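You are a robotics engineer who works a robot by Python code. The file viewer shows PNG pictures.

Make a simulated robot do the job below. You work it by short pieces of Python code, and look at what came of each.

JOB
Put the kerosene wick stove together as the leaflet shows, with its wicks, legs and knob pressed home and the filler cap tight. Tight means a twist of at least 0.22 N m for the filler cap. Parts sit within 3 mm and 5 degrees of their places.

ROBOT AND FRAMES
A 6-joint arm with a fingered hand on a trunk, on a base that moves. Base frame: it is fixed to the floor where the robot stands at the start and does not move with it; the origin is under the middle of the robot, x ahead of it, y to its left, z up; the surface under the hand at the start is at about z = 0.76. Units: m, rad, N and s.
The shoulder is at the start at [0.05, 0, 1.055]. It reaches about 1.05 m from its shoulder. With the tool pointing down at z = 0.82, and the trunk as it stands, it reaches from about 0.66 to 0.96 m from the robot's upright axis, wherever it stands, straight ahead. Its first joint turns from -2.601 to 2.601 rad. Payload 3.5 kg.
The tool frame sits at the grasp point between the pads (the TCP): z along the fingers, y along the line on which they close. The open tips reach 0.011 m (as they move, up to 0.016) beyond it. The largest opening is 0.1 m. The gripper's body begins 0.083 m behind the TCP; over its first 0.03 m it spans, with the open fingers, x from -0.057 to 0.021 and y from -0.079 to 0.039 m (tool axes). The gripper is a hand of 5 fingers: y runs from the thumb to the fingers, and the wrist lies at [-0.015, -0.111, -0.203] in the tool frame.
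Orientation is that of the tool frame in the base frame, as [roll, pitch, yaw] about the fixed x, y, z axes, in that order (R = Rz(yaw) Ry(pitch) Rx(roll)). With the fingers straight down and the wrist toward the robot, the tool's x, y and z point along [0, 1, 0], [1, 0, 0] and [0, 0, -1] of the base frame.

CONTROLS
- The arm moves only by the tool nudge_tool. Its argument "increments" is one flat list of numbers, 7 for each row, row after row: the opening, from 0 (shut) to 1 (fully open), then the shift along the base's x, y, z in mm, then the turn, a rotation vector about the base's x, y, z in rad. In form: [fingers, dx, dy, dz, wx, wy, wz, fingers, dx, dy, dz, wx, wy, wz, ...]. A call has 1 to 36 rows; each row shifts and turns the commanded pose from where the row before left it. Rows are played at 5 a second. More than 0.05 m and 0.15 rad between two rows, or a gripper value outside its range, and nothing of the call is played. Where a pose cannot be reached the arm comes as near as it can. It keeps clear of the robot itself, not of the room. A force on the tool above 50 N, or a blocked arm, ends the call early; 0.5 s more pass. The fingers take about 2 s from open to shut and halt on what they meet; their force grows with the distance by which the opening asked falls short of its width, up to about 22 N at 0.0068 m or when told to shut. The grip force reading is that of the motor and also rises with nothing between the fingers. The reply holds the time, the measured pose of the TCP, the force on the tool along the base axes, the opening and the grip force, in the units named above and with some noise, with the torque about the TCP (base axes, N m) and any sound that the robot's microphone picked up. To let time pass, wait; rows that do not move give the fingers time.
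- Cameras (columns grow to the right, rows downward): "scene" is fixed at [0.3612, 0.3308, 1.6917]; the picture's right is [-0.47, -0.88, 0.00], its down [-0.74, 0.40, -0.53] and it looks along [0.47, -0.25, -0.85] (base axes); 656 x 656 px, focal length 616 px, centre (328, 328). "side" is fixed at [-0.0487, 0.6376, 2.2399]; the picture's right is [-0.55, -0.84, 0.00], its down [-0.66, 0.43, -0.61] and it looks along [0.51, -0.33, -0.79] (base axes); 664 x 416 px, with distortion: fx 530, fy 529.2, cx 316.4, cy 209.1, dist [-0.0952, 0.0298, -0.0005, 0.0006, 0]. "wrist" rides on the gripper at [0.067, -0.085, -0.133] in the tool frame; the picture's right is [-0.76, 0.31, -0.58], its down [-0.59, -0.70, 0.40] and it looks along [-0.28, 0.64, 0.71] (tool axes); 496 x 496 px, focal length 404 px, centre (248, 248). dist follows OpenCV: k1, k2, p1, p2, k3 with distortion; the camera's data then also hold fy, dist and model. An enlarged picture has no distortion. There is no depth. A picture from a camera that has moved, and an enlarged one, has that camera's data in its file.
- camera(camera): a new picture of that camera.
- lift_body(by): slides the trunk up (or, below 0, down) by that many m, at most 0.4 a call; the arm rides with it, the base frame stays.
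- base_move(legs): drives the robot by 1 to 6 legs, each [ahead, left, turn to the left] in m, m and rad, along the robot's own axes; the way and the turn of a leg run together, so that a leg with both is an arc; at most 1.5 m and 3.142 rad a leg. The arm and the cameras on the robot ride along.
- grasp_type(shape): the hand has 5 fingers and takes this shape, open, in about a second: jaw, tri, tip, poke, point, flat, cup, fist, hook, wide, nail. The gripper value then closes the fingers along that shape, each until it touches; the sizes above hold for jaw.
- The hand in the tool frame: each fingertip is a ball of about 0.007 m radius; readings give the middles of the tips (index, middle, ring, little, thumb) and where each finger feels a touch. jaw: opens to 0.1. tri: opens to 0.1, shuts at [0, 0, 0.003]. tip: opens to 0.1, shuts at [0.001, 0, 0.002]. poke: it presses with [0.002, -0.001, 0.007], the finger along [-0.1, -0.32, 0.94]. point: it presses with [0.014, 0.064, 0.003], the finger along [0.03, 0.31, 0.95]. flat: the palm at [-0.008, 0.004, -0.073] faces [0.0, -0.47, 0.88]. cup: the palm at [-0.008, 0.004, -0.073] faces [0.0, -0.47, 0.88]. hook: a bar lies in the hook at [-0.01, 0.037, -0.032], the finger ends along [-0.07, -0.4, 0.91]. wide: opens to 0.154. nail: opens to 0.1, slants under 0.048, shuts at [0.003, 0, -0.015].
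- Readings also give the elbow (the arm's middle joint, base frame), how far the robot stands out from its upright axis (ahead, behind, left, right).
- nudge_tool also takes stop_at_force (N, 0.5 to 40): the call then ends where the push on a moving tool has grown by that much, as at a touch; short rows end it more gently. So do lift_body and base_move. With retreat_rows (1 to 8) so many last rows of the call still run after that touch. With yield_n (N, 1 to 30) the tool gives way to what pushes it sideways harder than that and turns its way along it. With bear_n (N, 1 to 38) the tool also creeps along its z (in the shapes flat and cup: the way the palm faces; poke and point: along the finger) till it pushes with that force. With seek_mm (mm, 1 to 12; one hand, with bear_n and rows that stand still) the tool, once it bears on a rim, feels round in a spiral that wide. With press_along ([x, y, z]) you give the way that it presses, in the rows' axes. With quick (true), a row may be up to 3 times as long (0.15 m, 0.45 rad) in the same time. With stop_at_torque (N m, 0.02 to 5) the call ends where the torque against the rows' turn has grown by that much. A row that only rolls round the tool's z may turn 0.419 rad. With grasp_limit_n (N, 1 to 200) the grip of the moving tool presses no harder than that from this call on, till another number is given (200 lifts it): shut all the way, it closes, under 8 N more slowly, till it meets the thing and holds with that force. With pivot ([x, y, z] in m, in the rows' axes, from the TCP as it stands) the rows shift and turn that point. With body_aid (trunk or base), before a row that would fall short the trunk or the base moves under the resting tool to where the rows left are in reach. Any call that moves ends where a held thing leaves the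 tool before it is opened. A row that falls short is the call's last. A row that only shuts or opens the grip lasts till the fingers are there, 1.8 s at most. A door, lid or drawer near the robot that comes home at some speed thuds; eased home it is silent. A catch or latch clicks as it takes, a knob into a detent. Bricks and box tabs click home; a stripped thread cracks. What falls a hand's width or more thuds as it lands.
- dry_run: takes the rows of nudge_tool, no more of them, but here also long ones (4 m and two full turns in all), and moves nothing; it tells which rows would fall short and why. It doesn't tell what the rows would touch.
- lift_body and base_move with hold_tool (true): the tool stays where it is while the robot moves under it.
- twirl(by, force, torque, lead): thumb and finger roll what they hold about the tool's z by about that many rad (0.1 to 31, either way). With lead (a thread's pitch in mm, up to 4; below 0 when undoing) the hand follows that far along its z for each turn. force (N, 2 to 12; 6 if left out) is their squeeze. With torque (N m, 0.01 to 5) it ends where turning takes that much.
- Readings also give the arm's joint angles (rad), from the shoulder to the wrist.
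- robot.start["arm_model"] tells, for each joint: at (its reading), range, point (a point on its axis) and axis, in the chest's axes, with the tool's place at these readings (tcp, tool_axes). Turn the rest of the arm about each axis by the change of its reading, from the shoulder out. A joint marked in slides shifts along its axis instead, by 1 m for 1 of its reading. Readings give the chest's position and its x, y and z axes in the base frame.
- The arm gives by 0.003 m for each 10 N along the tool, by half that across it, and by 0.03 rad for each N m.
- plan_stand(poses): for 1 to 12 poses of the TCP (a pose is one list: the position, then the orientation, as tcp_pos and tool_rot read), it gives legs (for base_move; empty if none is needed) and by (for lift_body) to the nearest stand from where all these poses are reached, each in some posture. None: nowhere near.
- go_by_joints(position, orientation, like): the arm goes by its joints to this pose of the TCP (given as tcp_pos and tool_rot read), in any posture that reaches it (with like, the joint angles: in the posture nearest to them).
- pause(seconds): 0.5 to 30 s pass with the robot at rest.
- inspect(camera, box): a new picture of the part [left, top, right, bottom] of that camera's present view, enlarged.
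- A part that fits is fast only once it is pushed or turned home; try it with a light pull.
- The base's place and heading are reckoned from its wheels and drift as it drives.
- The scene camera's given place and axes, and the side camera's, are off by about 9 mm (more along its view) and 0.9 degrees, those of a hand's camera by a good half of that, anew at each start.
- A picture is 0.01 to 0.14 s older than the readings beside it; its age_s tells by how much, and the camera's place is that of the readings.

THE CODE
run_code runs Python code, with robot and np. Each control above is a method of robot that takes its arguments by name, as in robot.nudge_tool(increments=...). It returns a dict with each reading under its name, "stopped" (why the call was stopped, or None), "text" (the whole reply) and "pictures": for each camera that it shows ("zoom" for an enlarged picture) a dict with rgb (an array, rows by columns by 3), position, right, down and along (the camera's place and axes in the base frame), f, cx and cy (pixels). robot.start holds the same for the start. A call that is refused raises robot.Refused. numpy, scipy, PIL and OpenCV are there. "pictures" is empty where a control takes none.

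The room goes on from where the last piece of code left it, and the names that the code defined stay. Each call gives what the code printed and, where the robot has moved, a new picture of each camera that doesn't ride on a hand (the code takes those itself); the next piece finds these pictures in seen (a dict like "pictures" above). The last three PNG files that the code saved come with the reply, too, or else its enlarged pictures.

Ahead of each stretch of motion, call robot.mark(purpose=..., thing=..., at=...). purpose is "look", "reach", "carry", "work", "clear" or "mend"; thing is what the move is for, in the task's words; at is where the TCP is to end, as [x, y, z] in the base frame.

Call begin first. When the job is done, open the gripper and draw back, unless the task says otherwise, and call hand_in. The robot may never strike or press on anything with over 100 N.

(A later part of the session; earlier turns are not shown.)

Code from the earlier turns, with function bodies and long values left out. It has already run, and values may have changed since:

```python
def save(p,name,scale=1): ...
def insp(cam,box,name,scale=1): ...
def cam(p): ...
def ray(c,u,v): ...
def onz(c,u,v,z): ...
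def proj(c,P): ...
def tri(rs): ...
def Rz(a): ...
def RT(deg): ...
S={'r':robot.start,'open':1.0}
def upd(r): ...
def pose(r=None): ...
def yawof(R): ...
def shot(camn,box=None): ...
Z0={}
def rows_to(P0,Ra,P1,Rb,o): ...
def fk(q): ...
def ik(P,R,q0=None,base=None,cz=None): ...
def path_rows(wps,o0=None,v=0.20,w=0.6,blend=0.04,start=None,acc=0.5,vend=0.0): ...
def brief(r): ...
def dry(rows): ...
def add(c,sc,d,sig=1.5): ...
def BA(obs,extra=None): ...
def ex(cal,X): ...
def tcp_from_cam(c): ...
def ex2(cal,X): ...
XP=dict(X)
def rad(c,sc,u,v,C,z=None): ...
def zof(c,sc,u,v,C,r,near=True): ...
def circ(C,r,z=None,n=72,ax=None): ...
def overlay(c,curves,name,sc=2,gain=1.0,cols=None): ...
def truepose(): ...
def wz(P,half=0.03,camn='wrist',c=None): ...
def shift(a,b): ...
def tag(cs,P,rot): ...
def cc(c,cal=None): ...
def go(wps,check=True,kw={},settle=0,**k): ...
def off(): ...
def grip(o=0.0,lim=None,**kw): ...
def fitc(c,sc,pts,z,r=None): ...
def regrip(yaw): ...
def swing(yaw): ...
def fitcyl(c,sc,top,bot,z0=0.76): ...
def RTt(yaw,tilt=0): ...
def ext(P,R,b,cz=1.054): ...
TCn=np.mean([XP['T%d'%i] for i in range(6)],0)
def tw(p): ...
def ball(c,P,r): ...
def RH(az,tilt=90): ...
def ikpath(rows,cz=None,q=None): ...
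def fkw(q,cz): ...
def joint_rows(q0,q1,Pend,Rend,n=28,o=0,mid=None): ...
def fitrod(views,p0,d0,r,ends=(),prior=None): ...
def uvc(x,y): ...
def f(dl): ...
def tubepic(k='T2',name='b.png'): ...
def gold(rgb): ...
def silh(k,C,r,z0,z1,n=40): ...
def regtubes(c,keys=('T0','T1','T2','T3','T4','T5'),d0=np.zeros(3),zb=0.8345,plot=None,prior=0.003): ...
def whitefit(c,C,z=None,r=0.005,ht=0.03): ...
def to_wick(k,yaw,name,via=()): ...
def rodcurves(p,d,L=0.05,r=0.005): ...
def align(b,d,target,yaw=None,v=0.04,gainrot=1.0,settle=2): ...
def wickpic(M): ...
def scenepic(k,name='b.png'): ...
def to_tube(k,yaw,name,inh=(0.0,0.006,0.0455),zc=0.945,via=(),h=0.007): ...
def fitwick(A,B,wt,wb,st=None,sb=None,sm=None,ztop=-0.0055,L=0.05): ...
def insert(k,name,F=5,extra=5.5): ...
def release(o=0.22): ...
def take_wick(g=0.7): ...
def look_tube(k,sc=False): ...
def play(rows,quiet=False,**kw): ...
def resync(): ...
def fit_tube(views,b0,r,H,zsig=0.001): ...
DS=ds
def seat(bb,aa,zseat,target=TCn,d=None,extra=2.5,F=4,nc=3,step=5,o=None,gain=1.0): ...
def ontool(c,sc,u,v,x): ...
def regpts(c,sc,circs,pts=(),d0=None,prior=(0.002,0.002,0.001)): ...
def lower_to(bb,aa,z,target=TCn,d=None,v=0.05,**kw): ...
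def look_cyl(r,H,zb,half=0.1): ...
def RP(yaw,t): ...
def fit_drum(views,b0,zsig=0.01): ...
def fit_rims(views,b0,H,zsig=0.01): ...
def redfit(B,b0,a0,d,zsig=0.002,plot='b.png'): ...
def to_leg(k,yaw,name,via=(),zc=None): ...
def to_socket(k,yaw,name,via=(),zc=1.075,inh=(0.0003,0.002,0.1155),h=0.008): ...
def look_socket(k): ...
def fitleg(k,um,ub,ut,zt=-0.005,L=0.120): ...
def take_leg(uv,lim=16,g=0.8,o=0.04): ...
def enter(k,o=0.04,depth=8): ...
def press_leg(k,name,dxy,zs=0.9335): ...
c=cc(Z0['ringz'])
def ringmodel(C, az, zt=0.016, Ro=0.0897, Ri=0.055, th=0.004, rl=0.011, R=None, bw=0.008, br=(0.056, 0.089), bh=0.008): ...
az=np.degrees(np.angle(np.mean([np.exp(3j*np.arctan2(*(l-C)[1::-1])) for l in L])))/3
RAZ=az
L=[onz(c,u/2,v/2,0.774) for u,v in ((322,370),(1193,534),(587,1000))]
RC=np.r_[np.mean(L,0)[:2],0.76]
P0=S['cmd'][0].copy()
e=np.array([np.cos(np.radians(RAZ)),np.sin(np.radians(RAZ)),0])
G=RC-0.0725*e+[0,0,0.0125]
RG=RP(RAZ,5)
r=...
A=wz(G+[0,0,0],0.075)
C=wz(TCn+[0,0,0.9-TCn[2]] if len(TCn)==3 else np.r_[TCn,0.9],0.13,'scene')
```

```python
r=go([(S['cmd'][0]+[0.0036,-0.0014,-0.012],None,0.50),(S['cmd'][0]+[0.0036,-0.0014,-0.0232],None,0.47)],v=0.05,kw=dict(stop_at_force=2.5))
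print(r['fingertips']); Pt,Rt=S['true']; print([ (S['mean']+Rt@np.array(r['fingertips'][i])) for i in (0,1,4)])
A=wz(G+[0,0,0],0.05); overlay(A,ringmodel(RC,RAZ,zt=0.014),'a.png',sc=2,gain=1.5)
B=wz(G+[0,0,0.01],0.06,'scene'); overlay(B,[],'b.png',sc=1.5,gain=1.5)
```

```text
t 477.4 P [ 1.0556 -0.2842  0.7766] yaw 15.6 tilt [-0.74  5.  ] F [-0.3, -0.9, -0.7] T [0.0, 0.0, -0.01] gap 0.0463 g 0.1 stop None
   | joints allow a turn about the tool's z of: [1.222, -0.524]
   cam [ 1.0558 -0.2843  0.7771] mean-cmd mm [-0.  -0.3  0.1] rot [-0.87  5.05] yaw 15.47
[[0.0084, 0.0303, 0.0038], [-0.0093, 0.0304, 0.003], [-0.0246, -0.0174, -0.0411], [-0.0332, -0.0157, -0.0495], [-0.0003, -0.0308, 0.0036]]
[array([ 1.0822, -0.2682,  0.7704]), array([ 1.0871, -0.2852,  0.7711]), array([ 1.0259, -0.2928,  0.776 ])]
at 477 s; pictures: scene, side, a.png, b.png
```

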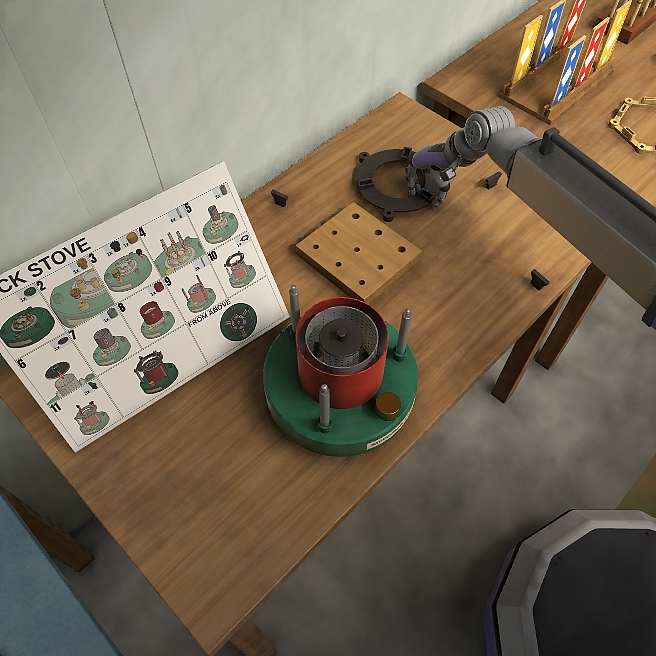

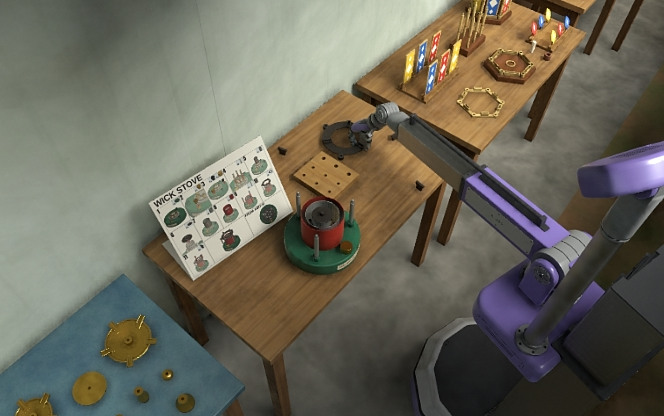

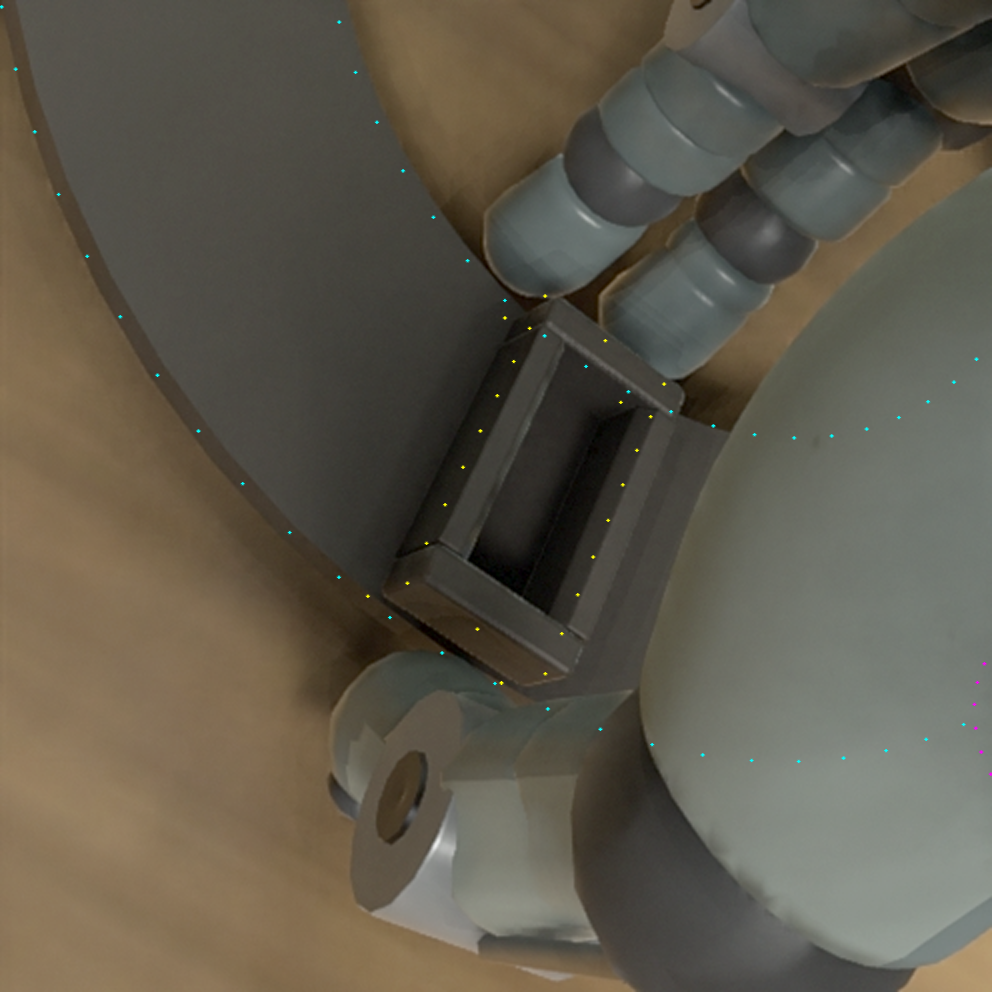

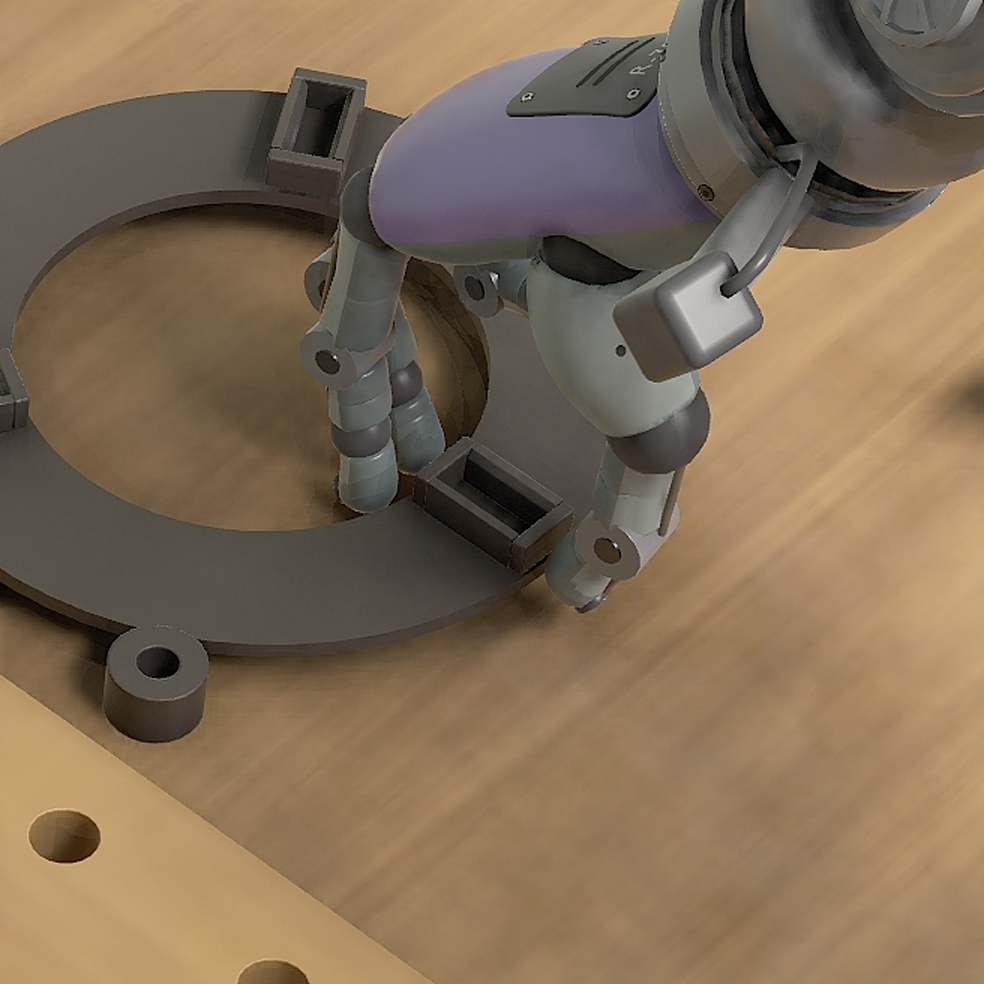

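```python
r=play([[0.36,0,0,0,0,0,0],[0.2,0,0,0,0,0,0],[0.2,0,0,0,0,0,0]],grasp_limit_n=22)
print(r['fingertips']); Pt,Rt=S['true']; print([ (S['mean']+Rt@np.array(r['fingertips'][i])) for i in (0,1,4)])
def ringshots(tag):
    out={}
    for k,b in dict(lugL=(20,105,120,205),lugF=(280,65,364,149),boxL=(160,25,250,115),boxN=(180,245,290,355)).items():
        out[k]=shot('wrist',list(b))
    out['full']=shot('wrist'); out['pose']=S['true']; Z0[tag]=out; return out
o=ringshots('rg0')
overlay(o['full'],ringmodel(RC,RAZ,zt=0.014),'a.png',sc=2,gain=1.5)
from PIL import Image
def mosaic(o,name,gain=2.0):
    im=[np.clip(o[k]['rgb'].astype(float)*gain,0,255).astype(np.uint8) for k in('lugL','lugF','boxL','boxN')]
    Image.fromarray(np.vstack([np.hstack(im[:2]),np.hstack(im[2:])])).save(name)
mosaic(o,'b.png')
```

```text
t 479.2 P [ 1.0557 -0.2847  0.7771] yaw 15.5 tilt [-0.74  5.  ] F [-1.1, -0.7, 2.3] T [-0.01, 0.05, 0.0] gap 0.0316 g 22.3 stop None
   | mean force: [-1.1, -0.29, 0.37]
   | touch: [[0.0104, 0.0173, 0.0042], [-0.0091, 0.0178, 0.0032], -, -, [0.0009, -0.0173, 0.0034]]
   | joints allow a turn about the tool's z of: [1.222, -0.524]
   cam [ 1.0559 -0.2848  0.7775] mean-cmd mm [ 0.1 -0.7  0.5] rot [-0.9   5.12] yaw 15.47
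[[0.0088, 0.0228, 0.0028], [-0.0089, 0.0216, 0.0029], [-0.0235, -0.0195, -0.0517], [-0.0306, -0.0166, -0.0612], [0.0009, -0.022, 0.0024]]
[array([ 1.0751, -0.2703,  0.7725]), array([ 1.0786, -0.2876,  0.7724]), array([ 1.0342, -0.2898,  0.7769])]
at 479 s; pictures: scene, side, a.png, b.png
```

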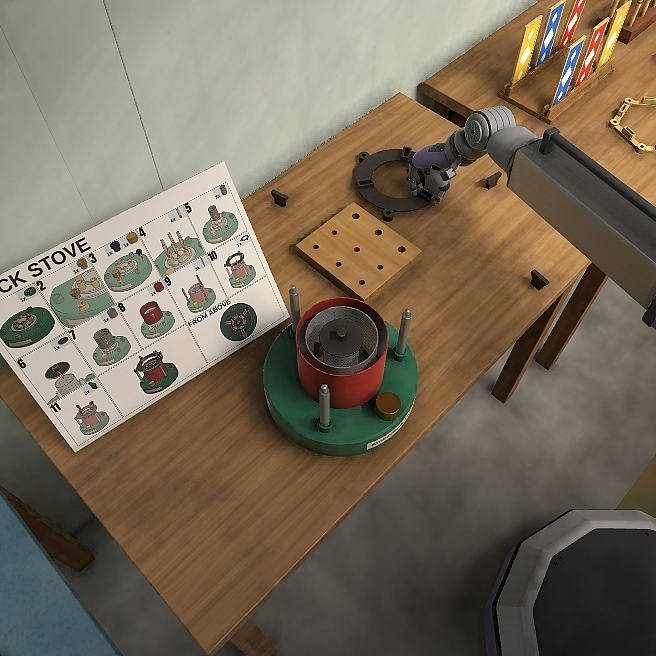

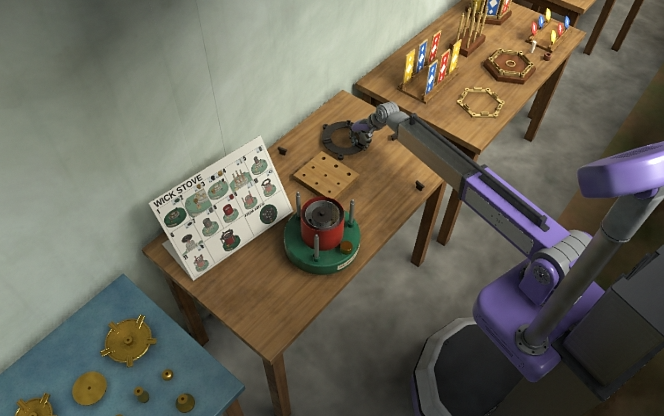

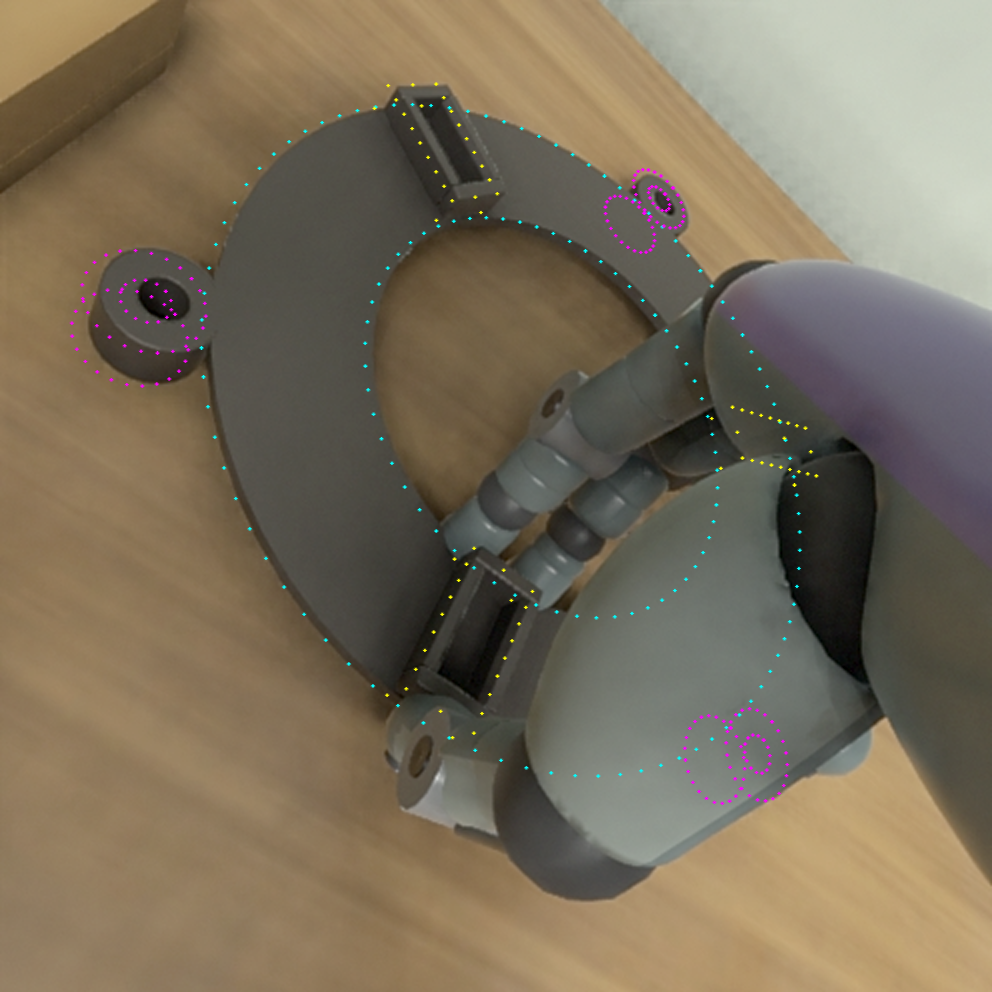

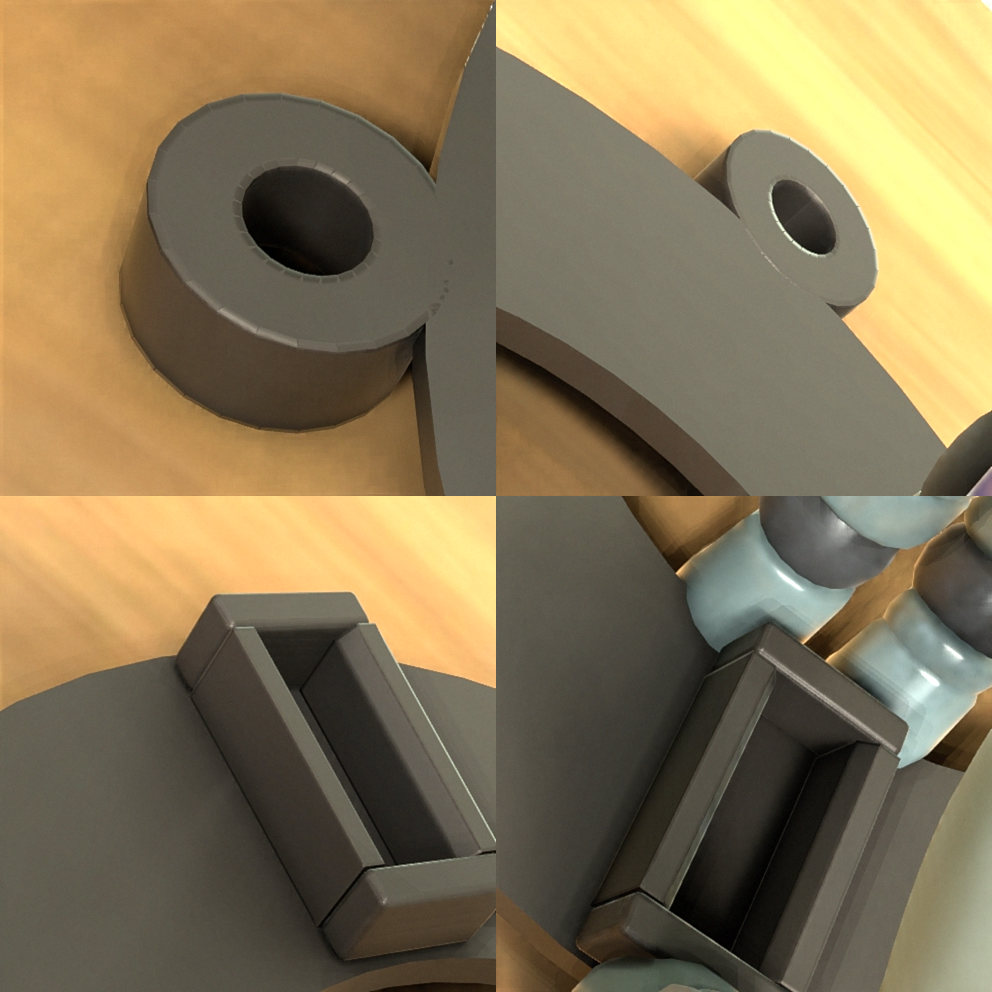

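```python
robot.mark(purpose='carry',thing='top ring',at=[0.700,0.060,0.955])
r=go([(S['cmd'][0]+[0,0,0.025],None,None)],v=0.04,acc=0.15,settle=2)
print(r['fingertips'])
o=ringshots('rg1'); overlay(o['full'],[],'a.png',sc=2,gain=1.5); mosaic(o,'b.png')
B=wz(RC+[0,0,0.03],0.125,'scene'); overlay(B,[],'c.png',sc=1.5,gain=1.5)
```

```text
t 481.1 P [ 1.0549 -0.2836  0.8016] yaw 15.5 tilt [-0.81  4.86] F [0.4, 0.5, -4.1] T [-0.02, -0.09, -0.08] gap 0.0249 g 19.3 stop None
   | mean force: [0.31, -0.32, -3.11]
   | touch: [[0.009, 0.0182, 0.0054], [-0.0096, 0.0175, 0.0054], -, -, [0.0013, -0.0164, 0.0014]]
   | joints allow a turn about the tool's z of: [1.222, -0.524]
   cam [ 1.0554 -0.284   0.8012] mean-cmd mm [-0.6  0.3 -0.4] rot [-0.98  4.81] yaw 15.45
[[0.0086, 0.0219, 0.0037], [-0.0093, 0.0189, 0.0028], [-0.023, -0.0199, -0.0553], [-0.0323, -0.017, -0.0631], [0.0012, -0.0194, 0.0025]]
at 481 s; pictures: scene, side, a.png, b.png, c.png
```

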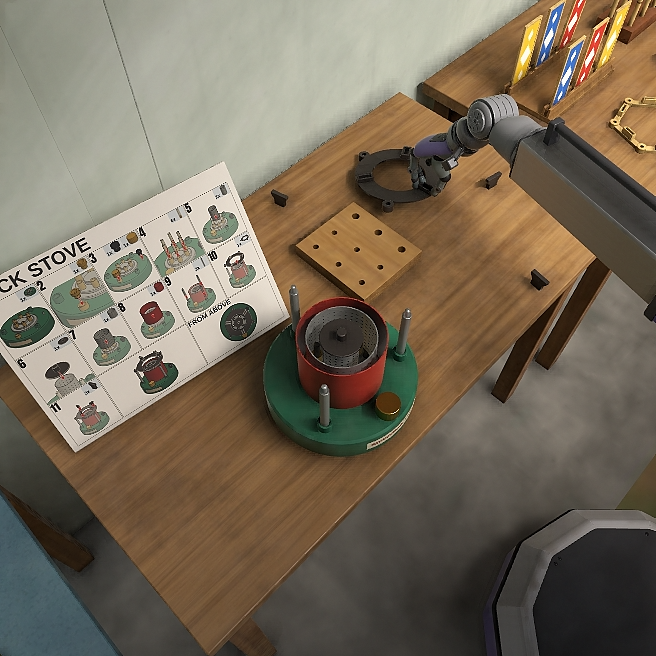

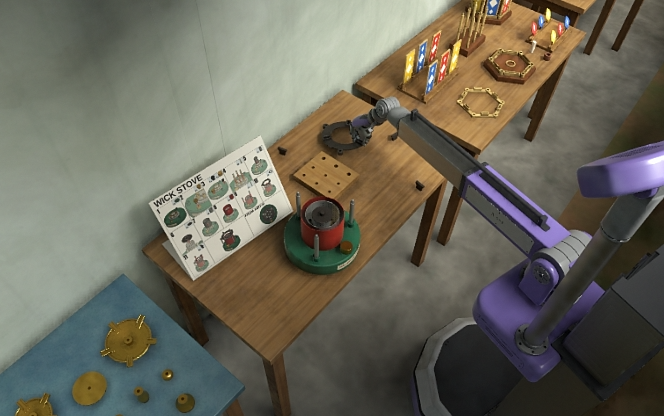

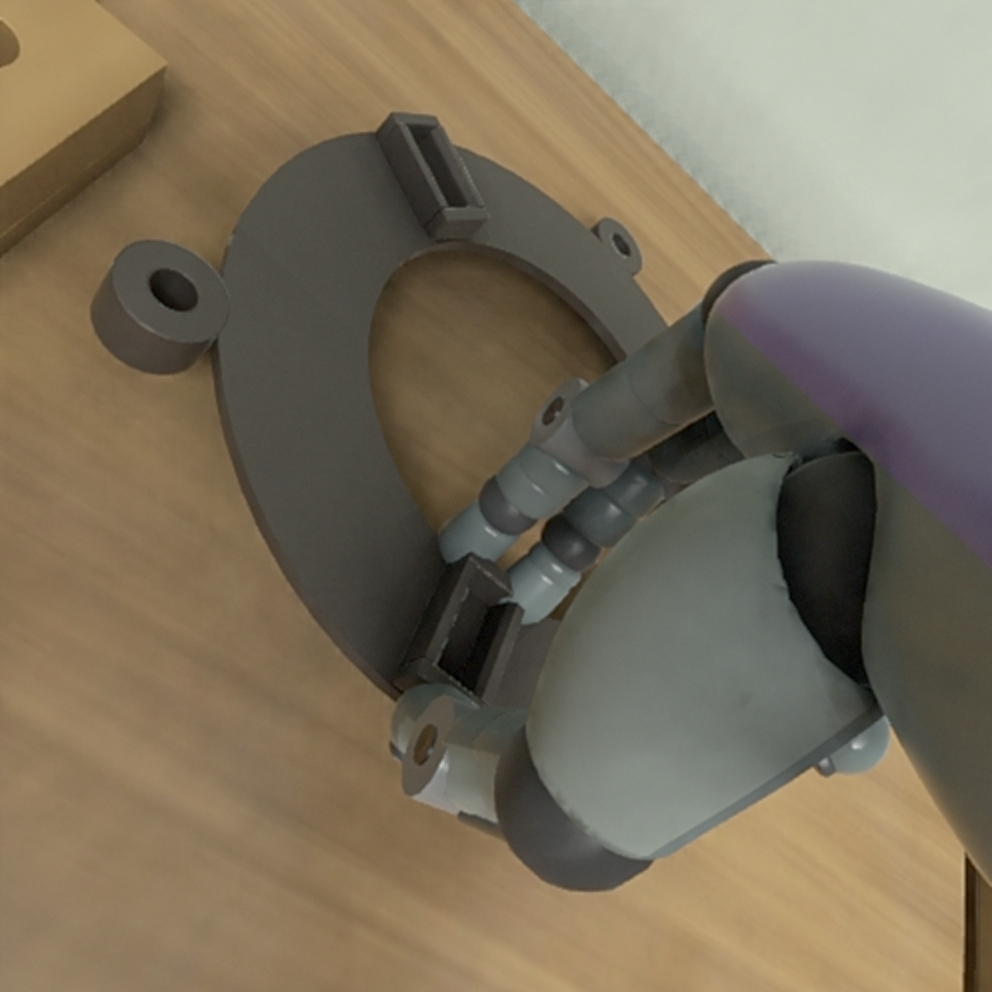

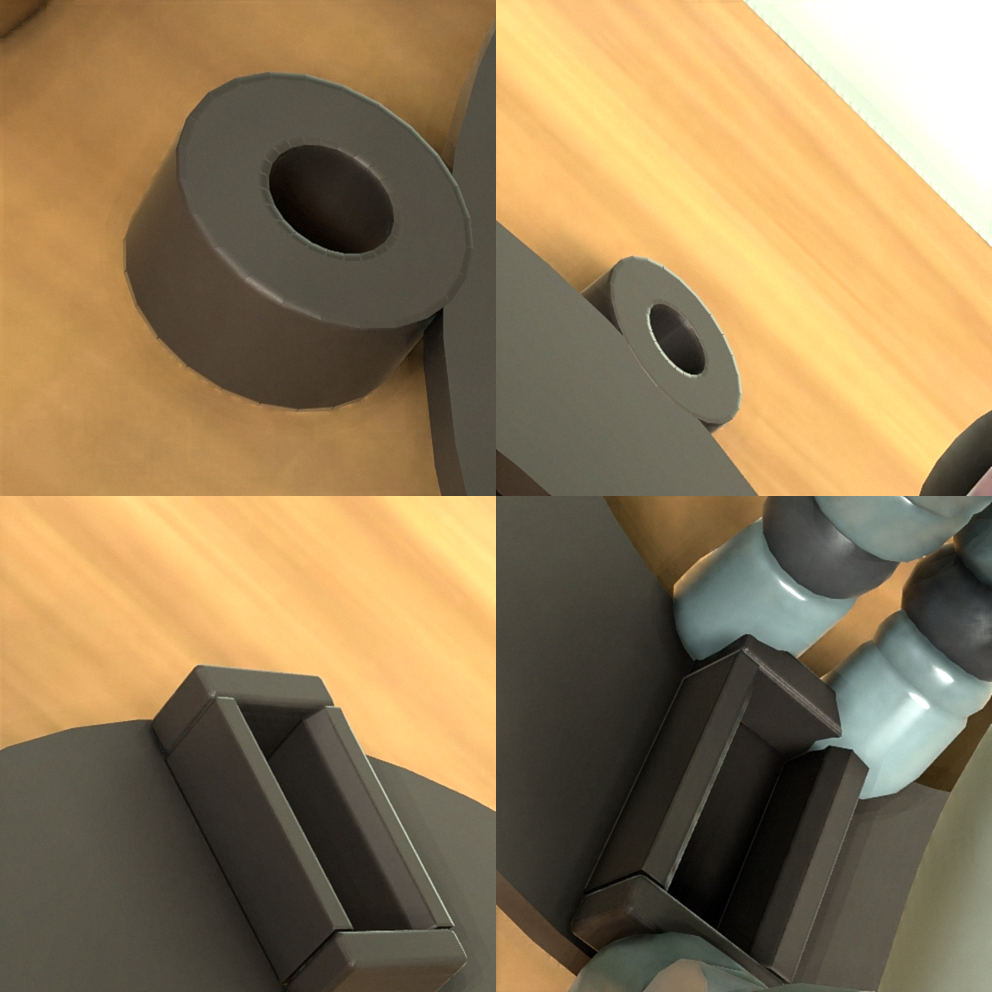

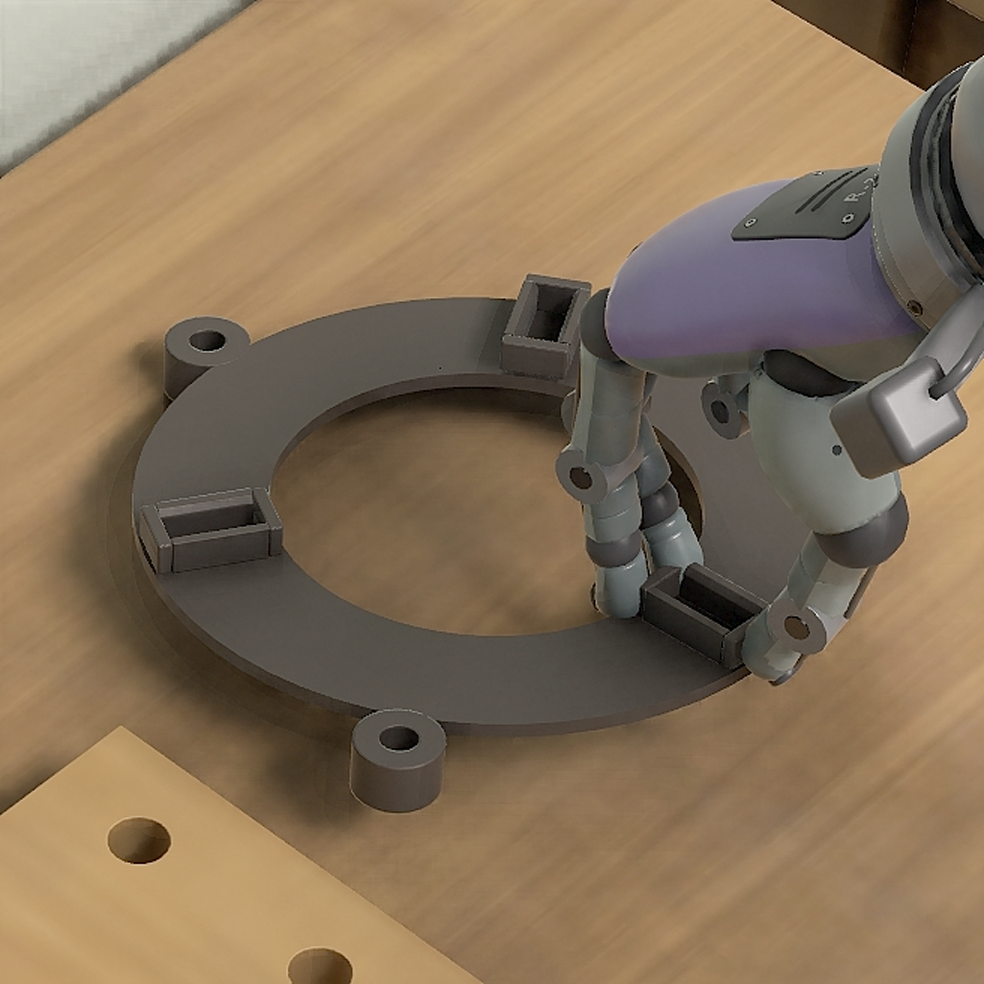

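```python
robot.mark(purpose='mend',thing='top ring',at=[1.0555,-0.2845,0.778])
r=go([(S['cmd'][0]+[0,0,-0.024],None,None)],v=0.025,acc=0.15,kw=dict(stop_at_force=6))
r=play([[0.36,0,0,0,0,0,0],[0.48,0,0,0,0,0,0]])
B=wz(RC+[0,0,0.02],0.125,'scene'); overlay(B,ringmodel(RC,RAZ,zt=0.014),'c.png',sc=1.5,gain=1.5)
```

```text
t 483.0 P [ 1.0558 -0.2844  0.784 ] yaw 15.5 tilt [-0.79  4.34] F [-1.8, 0.2, -0.9] T [0.0, -0.32, -0.01] gap 0.0255 g 15.8 stop stopped in row 6: the force on the tool changed by as much as was asked; the commanded pose now lies on the row's line, as far along as the tool got
   | touch: [[0.009, 0.016, 0.0038], [-0.01, 0.0177, 0.0083], -, -, [0.0012, -0.0177, 0.003]]
   | joints allow a turn about the tool's z of: [1.222, -0.524]
   | stopped in row 6: the force on the tool changed by as much as was asked; the commanded pose now lies on the row's line, as far along as the tool got
   cam [ 1.0563 -0.2859  0.7834] mean-cmd mm [ 0.3 -1.1  5.9] rot [-0.74  4.15] yaw 15.44
t 485.0 P [ 1.0555 -0.2844  0.7834] yaw 15.5 tilt [-0.8   4.81] F [-0.3, 0.0, 0.2] T [0.01, 0.0, 0.02] gap 0.0487 g 0.1 stop None
   | mean force: [-0.12, -0.24, 0.4]
   | joints allow a turn about the tool's z of: [1.222, -0.524]
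   cam [ 1.0554 -0.2833  0.7834] mean-cmd mm [-0.6  1.3 -0.3] rot [-0.93  4.94] yaw 15.44
at 485 s; pictures: scene, side, c.png
```

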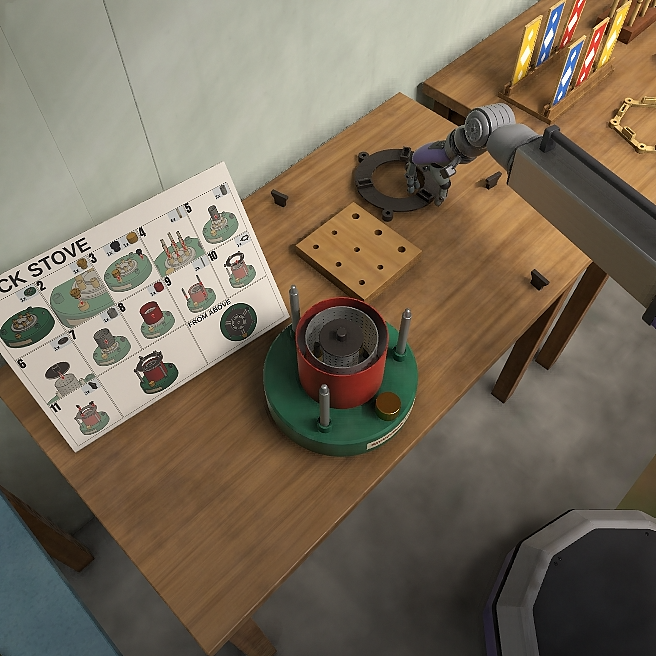

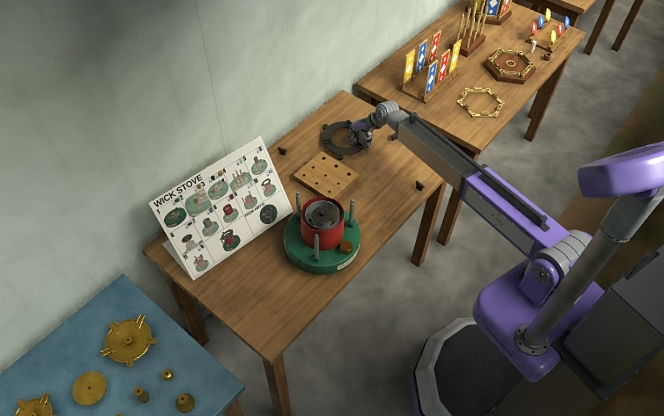

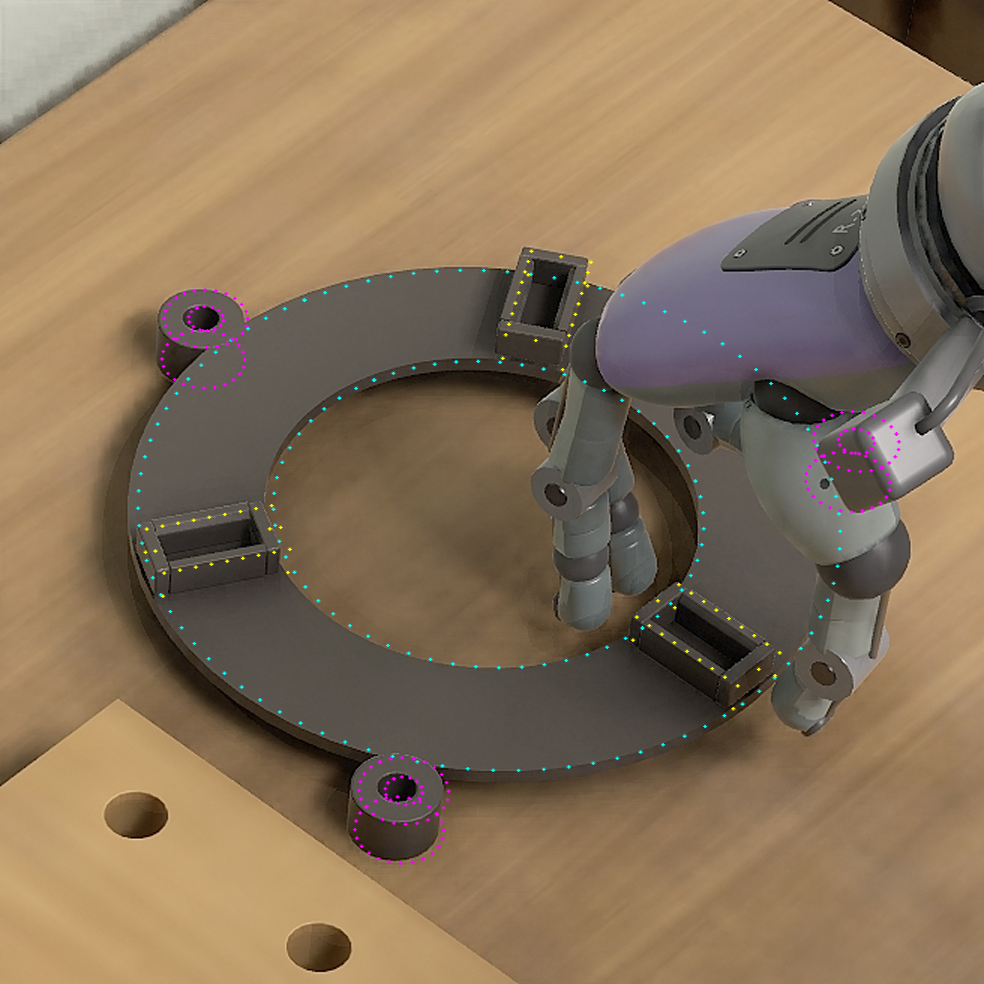

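```python
cB=cc(B); 
LF,LN=onz(cB,201/1.5,318/1.5,0.774),onz(cB,398/1.5,788/1.5,0.774); d=LF-LN; RAZ=np.degrees(np.arctan2(d[1],d[0]))+30
RC=np.r_[((LF+LN)/2+0.0497*np.array([np.cos(np.radians(RAZ+240)),np.sin(np.radians(RAZ+240)),0]))[:2],0.76]; print(RC,RAZ,np.linalg.norm(d))
YR=RAZ+30
robot.mark(purpose='reach',thing='top ring',at=[float(RC[0]),float(RC[1]),0.772])
P0=S['cmd'][0].copy()
r=go([(P0+[0,0,0.022],None,0.5),(np.array([RC[0]-0.09,RC[1],0.812]),RT(YR),0.62)],v=0.1,blend=0.012)
r=upd(robot.base_move(legs=[[0.09,0,0]])); resync(); brief(r); print(r['text'][-330:])
print(r['fingertips'])
A=shot('wrist'); overlay(A,ringmodel(RC,RAZ,zt=0.014),'a.png',sc=2,gain=1.5)
B=wz(RC+[0,0,0.03],0.125,'scene'); overlay(B,ringmodel(RC,RAZ,zt=0.014)+[np.array([S['true'][0]+S['true'][1]@np.array(r['fingertips'][i]) for i in (0,1,4)])],'c.png',sc=1.5,gain=1.5)
```

```text
[ 1.1242 -0.2629  0.76  ] 15.301676160304304 0.1725084177515712
t 486.8 P [ 1.0348 -0.2628  0.8123] yaw 45.3 tilt [-0.63  0.14] F [0.2, 0.0, 0.2] T [-0.01, 0.03, -0.04] gap 0.061 g 0.1 stop None
   | joints allow a turn about the tool's z of: [2.094, -0.349]
   cam [ 1.0348 -0.2629  0.8124] mean-cmd mm [0.5 0.1 0.3] rot [-0.7   0.21] yaw 45.24
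t 488.0 P [ 1.1212 -0.2601  0.8155] yaw 45.6 tilt [-0.63  0.22] F [-0.3, -0.2, 0.5] T [-0.04, 0.02, 0.02] gap 0.061 g 0.1 stop None
29, 0.0, 0.283, 0.508, -1.122, -0.965]
elbow: [0.9541, -0.3446, 1.0223]
trunk travel left (down, up): [-0.548, 0.162]
robot x, y, heading: [0.2469, -0.3193, -0.002]
stands out: [0.939, 0.329, 0.31, 0.31]
chest position: [0.2454, -0.3195, 1.0536]
chest axes: [[1.0, -0.0008, -0.0006], [0.0008, 1.0, -0.0006], [0.0006, 0.0006, 1.0]]
[[0.0094, 0.0386, 0.0034], [-0.0079, 0.0383, 0.0041], [-0.0242, -0.016, -0.0405], [-0.0331, -0.0165, -0.0494], [-0.0006, -0.0385, 0.0026]]
at 488 s; pictures: scene, side, a.png, c.png
```

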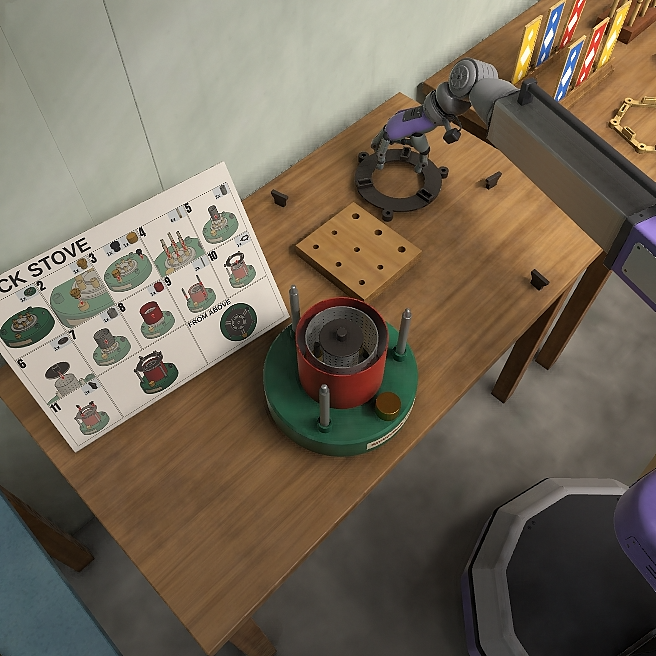

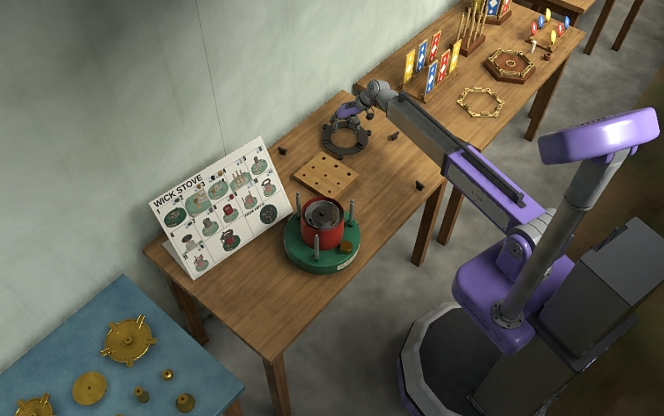

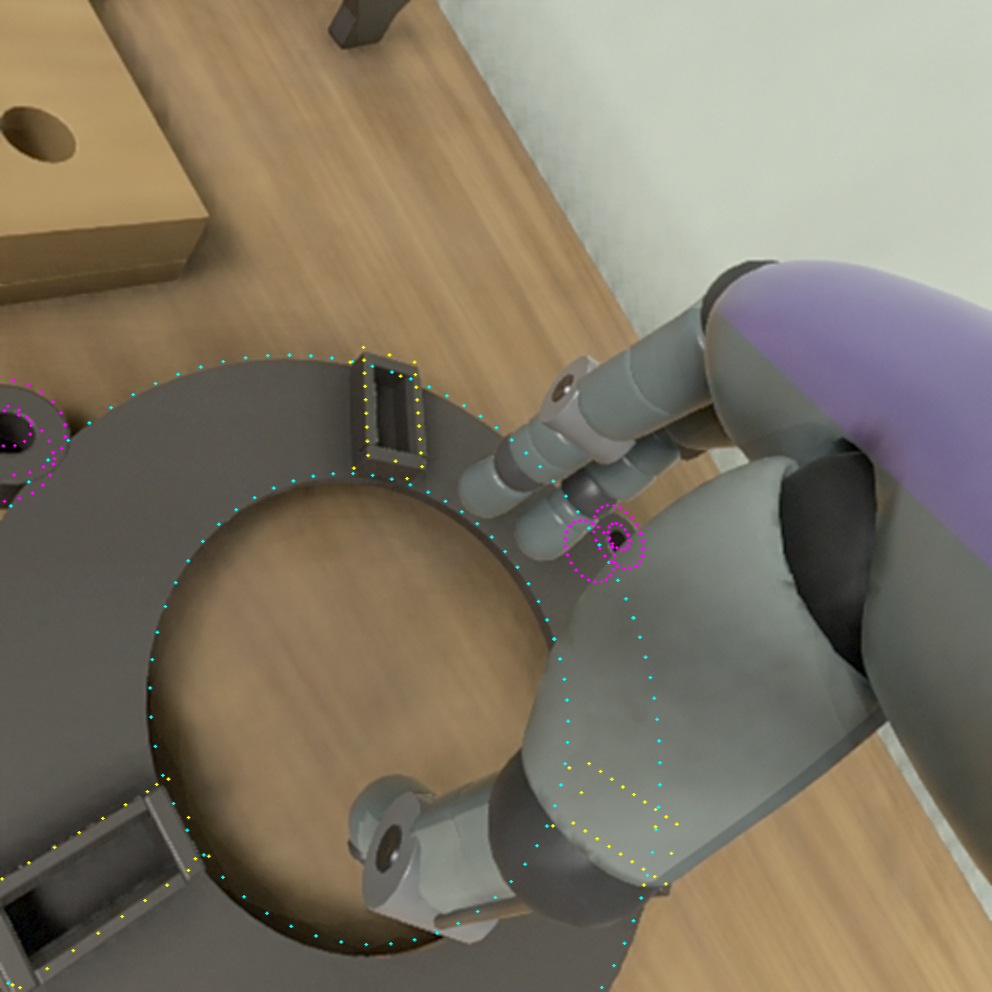

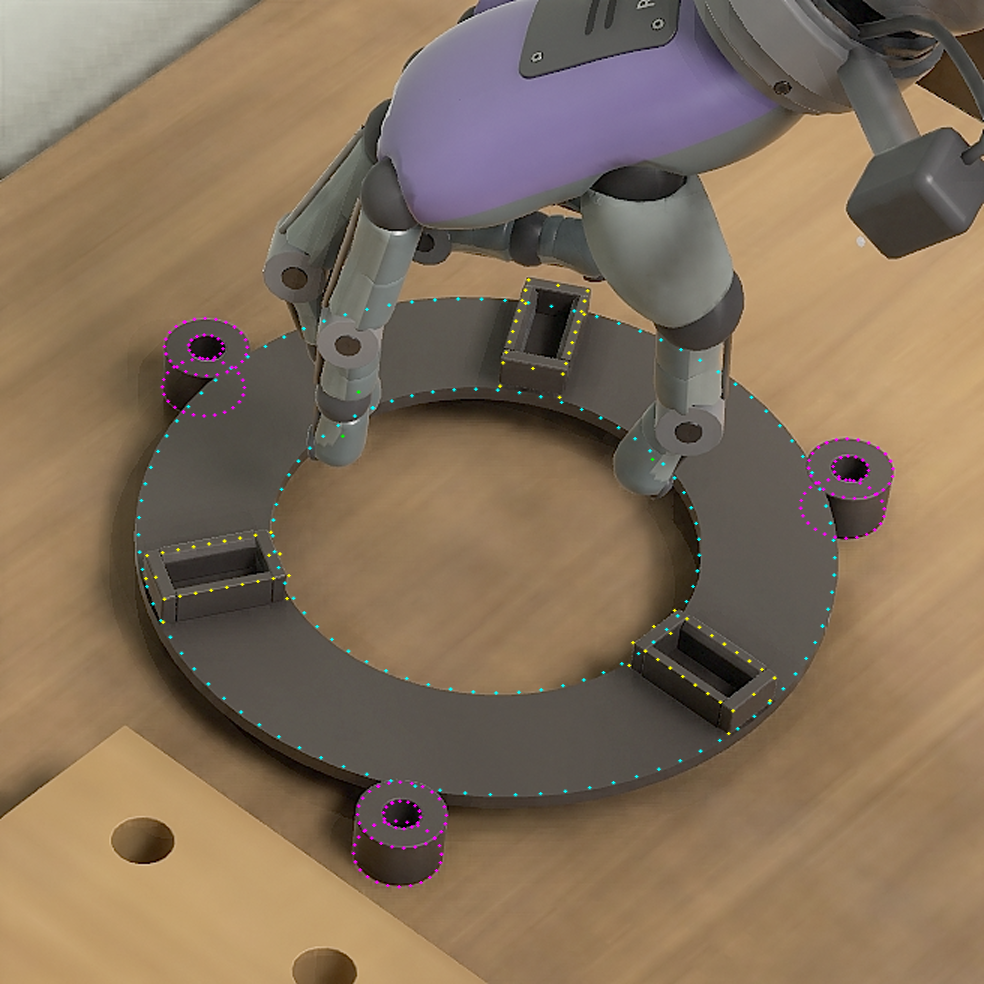

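```python
print(S['true'][0],S['cmd'][0])
T=np.r_[RC[:2]+[0.0,-0.0005],0.7722]; T[:2]+= (S['cmd'][0]-S['true'][0])[:2]
r=go([(np.r_[T[:2],0.792],RT(YR),0.66),(T,RT(YR),0.70)],v=0.06,blend=0.01)
print(r['fingertips'])
B=wz(RC+[0,0,0.02],0.075,'scene'); overlay(B,[],'b.png',sc=1.5,gain=1.5)
A=shot('wrist'); overlay(A,ringmodel(RC,RAZ,zt=0.014),'a.png',sc=2,gain=1.5)
```

```text
[ 1.122  -0.2618  0.814 ] [ 1.1216 -0.261   0.8147]
t 489.3 P [ 1.1252 -0.2638  0.772 ] yaw 45.0 tilt [-0.06  0.15] F [0.6, 0.1, 0.3] T [-0.01, 0.01, 0.02] gap 0.0696 g 0.1 stop None
   | joints allow a turn about the tool's z of: [2.094, -0.349]
   cam [ 1.1266 -0.2649  0.7722] mean-cmd mm [ 2.  -1.8 -0.1] rot [-0.1   0.08] yaw 45.11
[[0.0074, 0.0415, 0.0039], [-0.0082, 0.0417, 0.004], [-0.0242, -0.016, -0.0405], [-0.0331, -0.0165, -0.0494], [0.0007, -0.0435, 0.0036]]
at 489 s; pictures: scene, side, b.png, a.png
```

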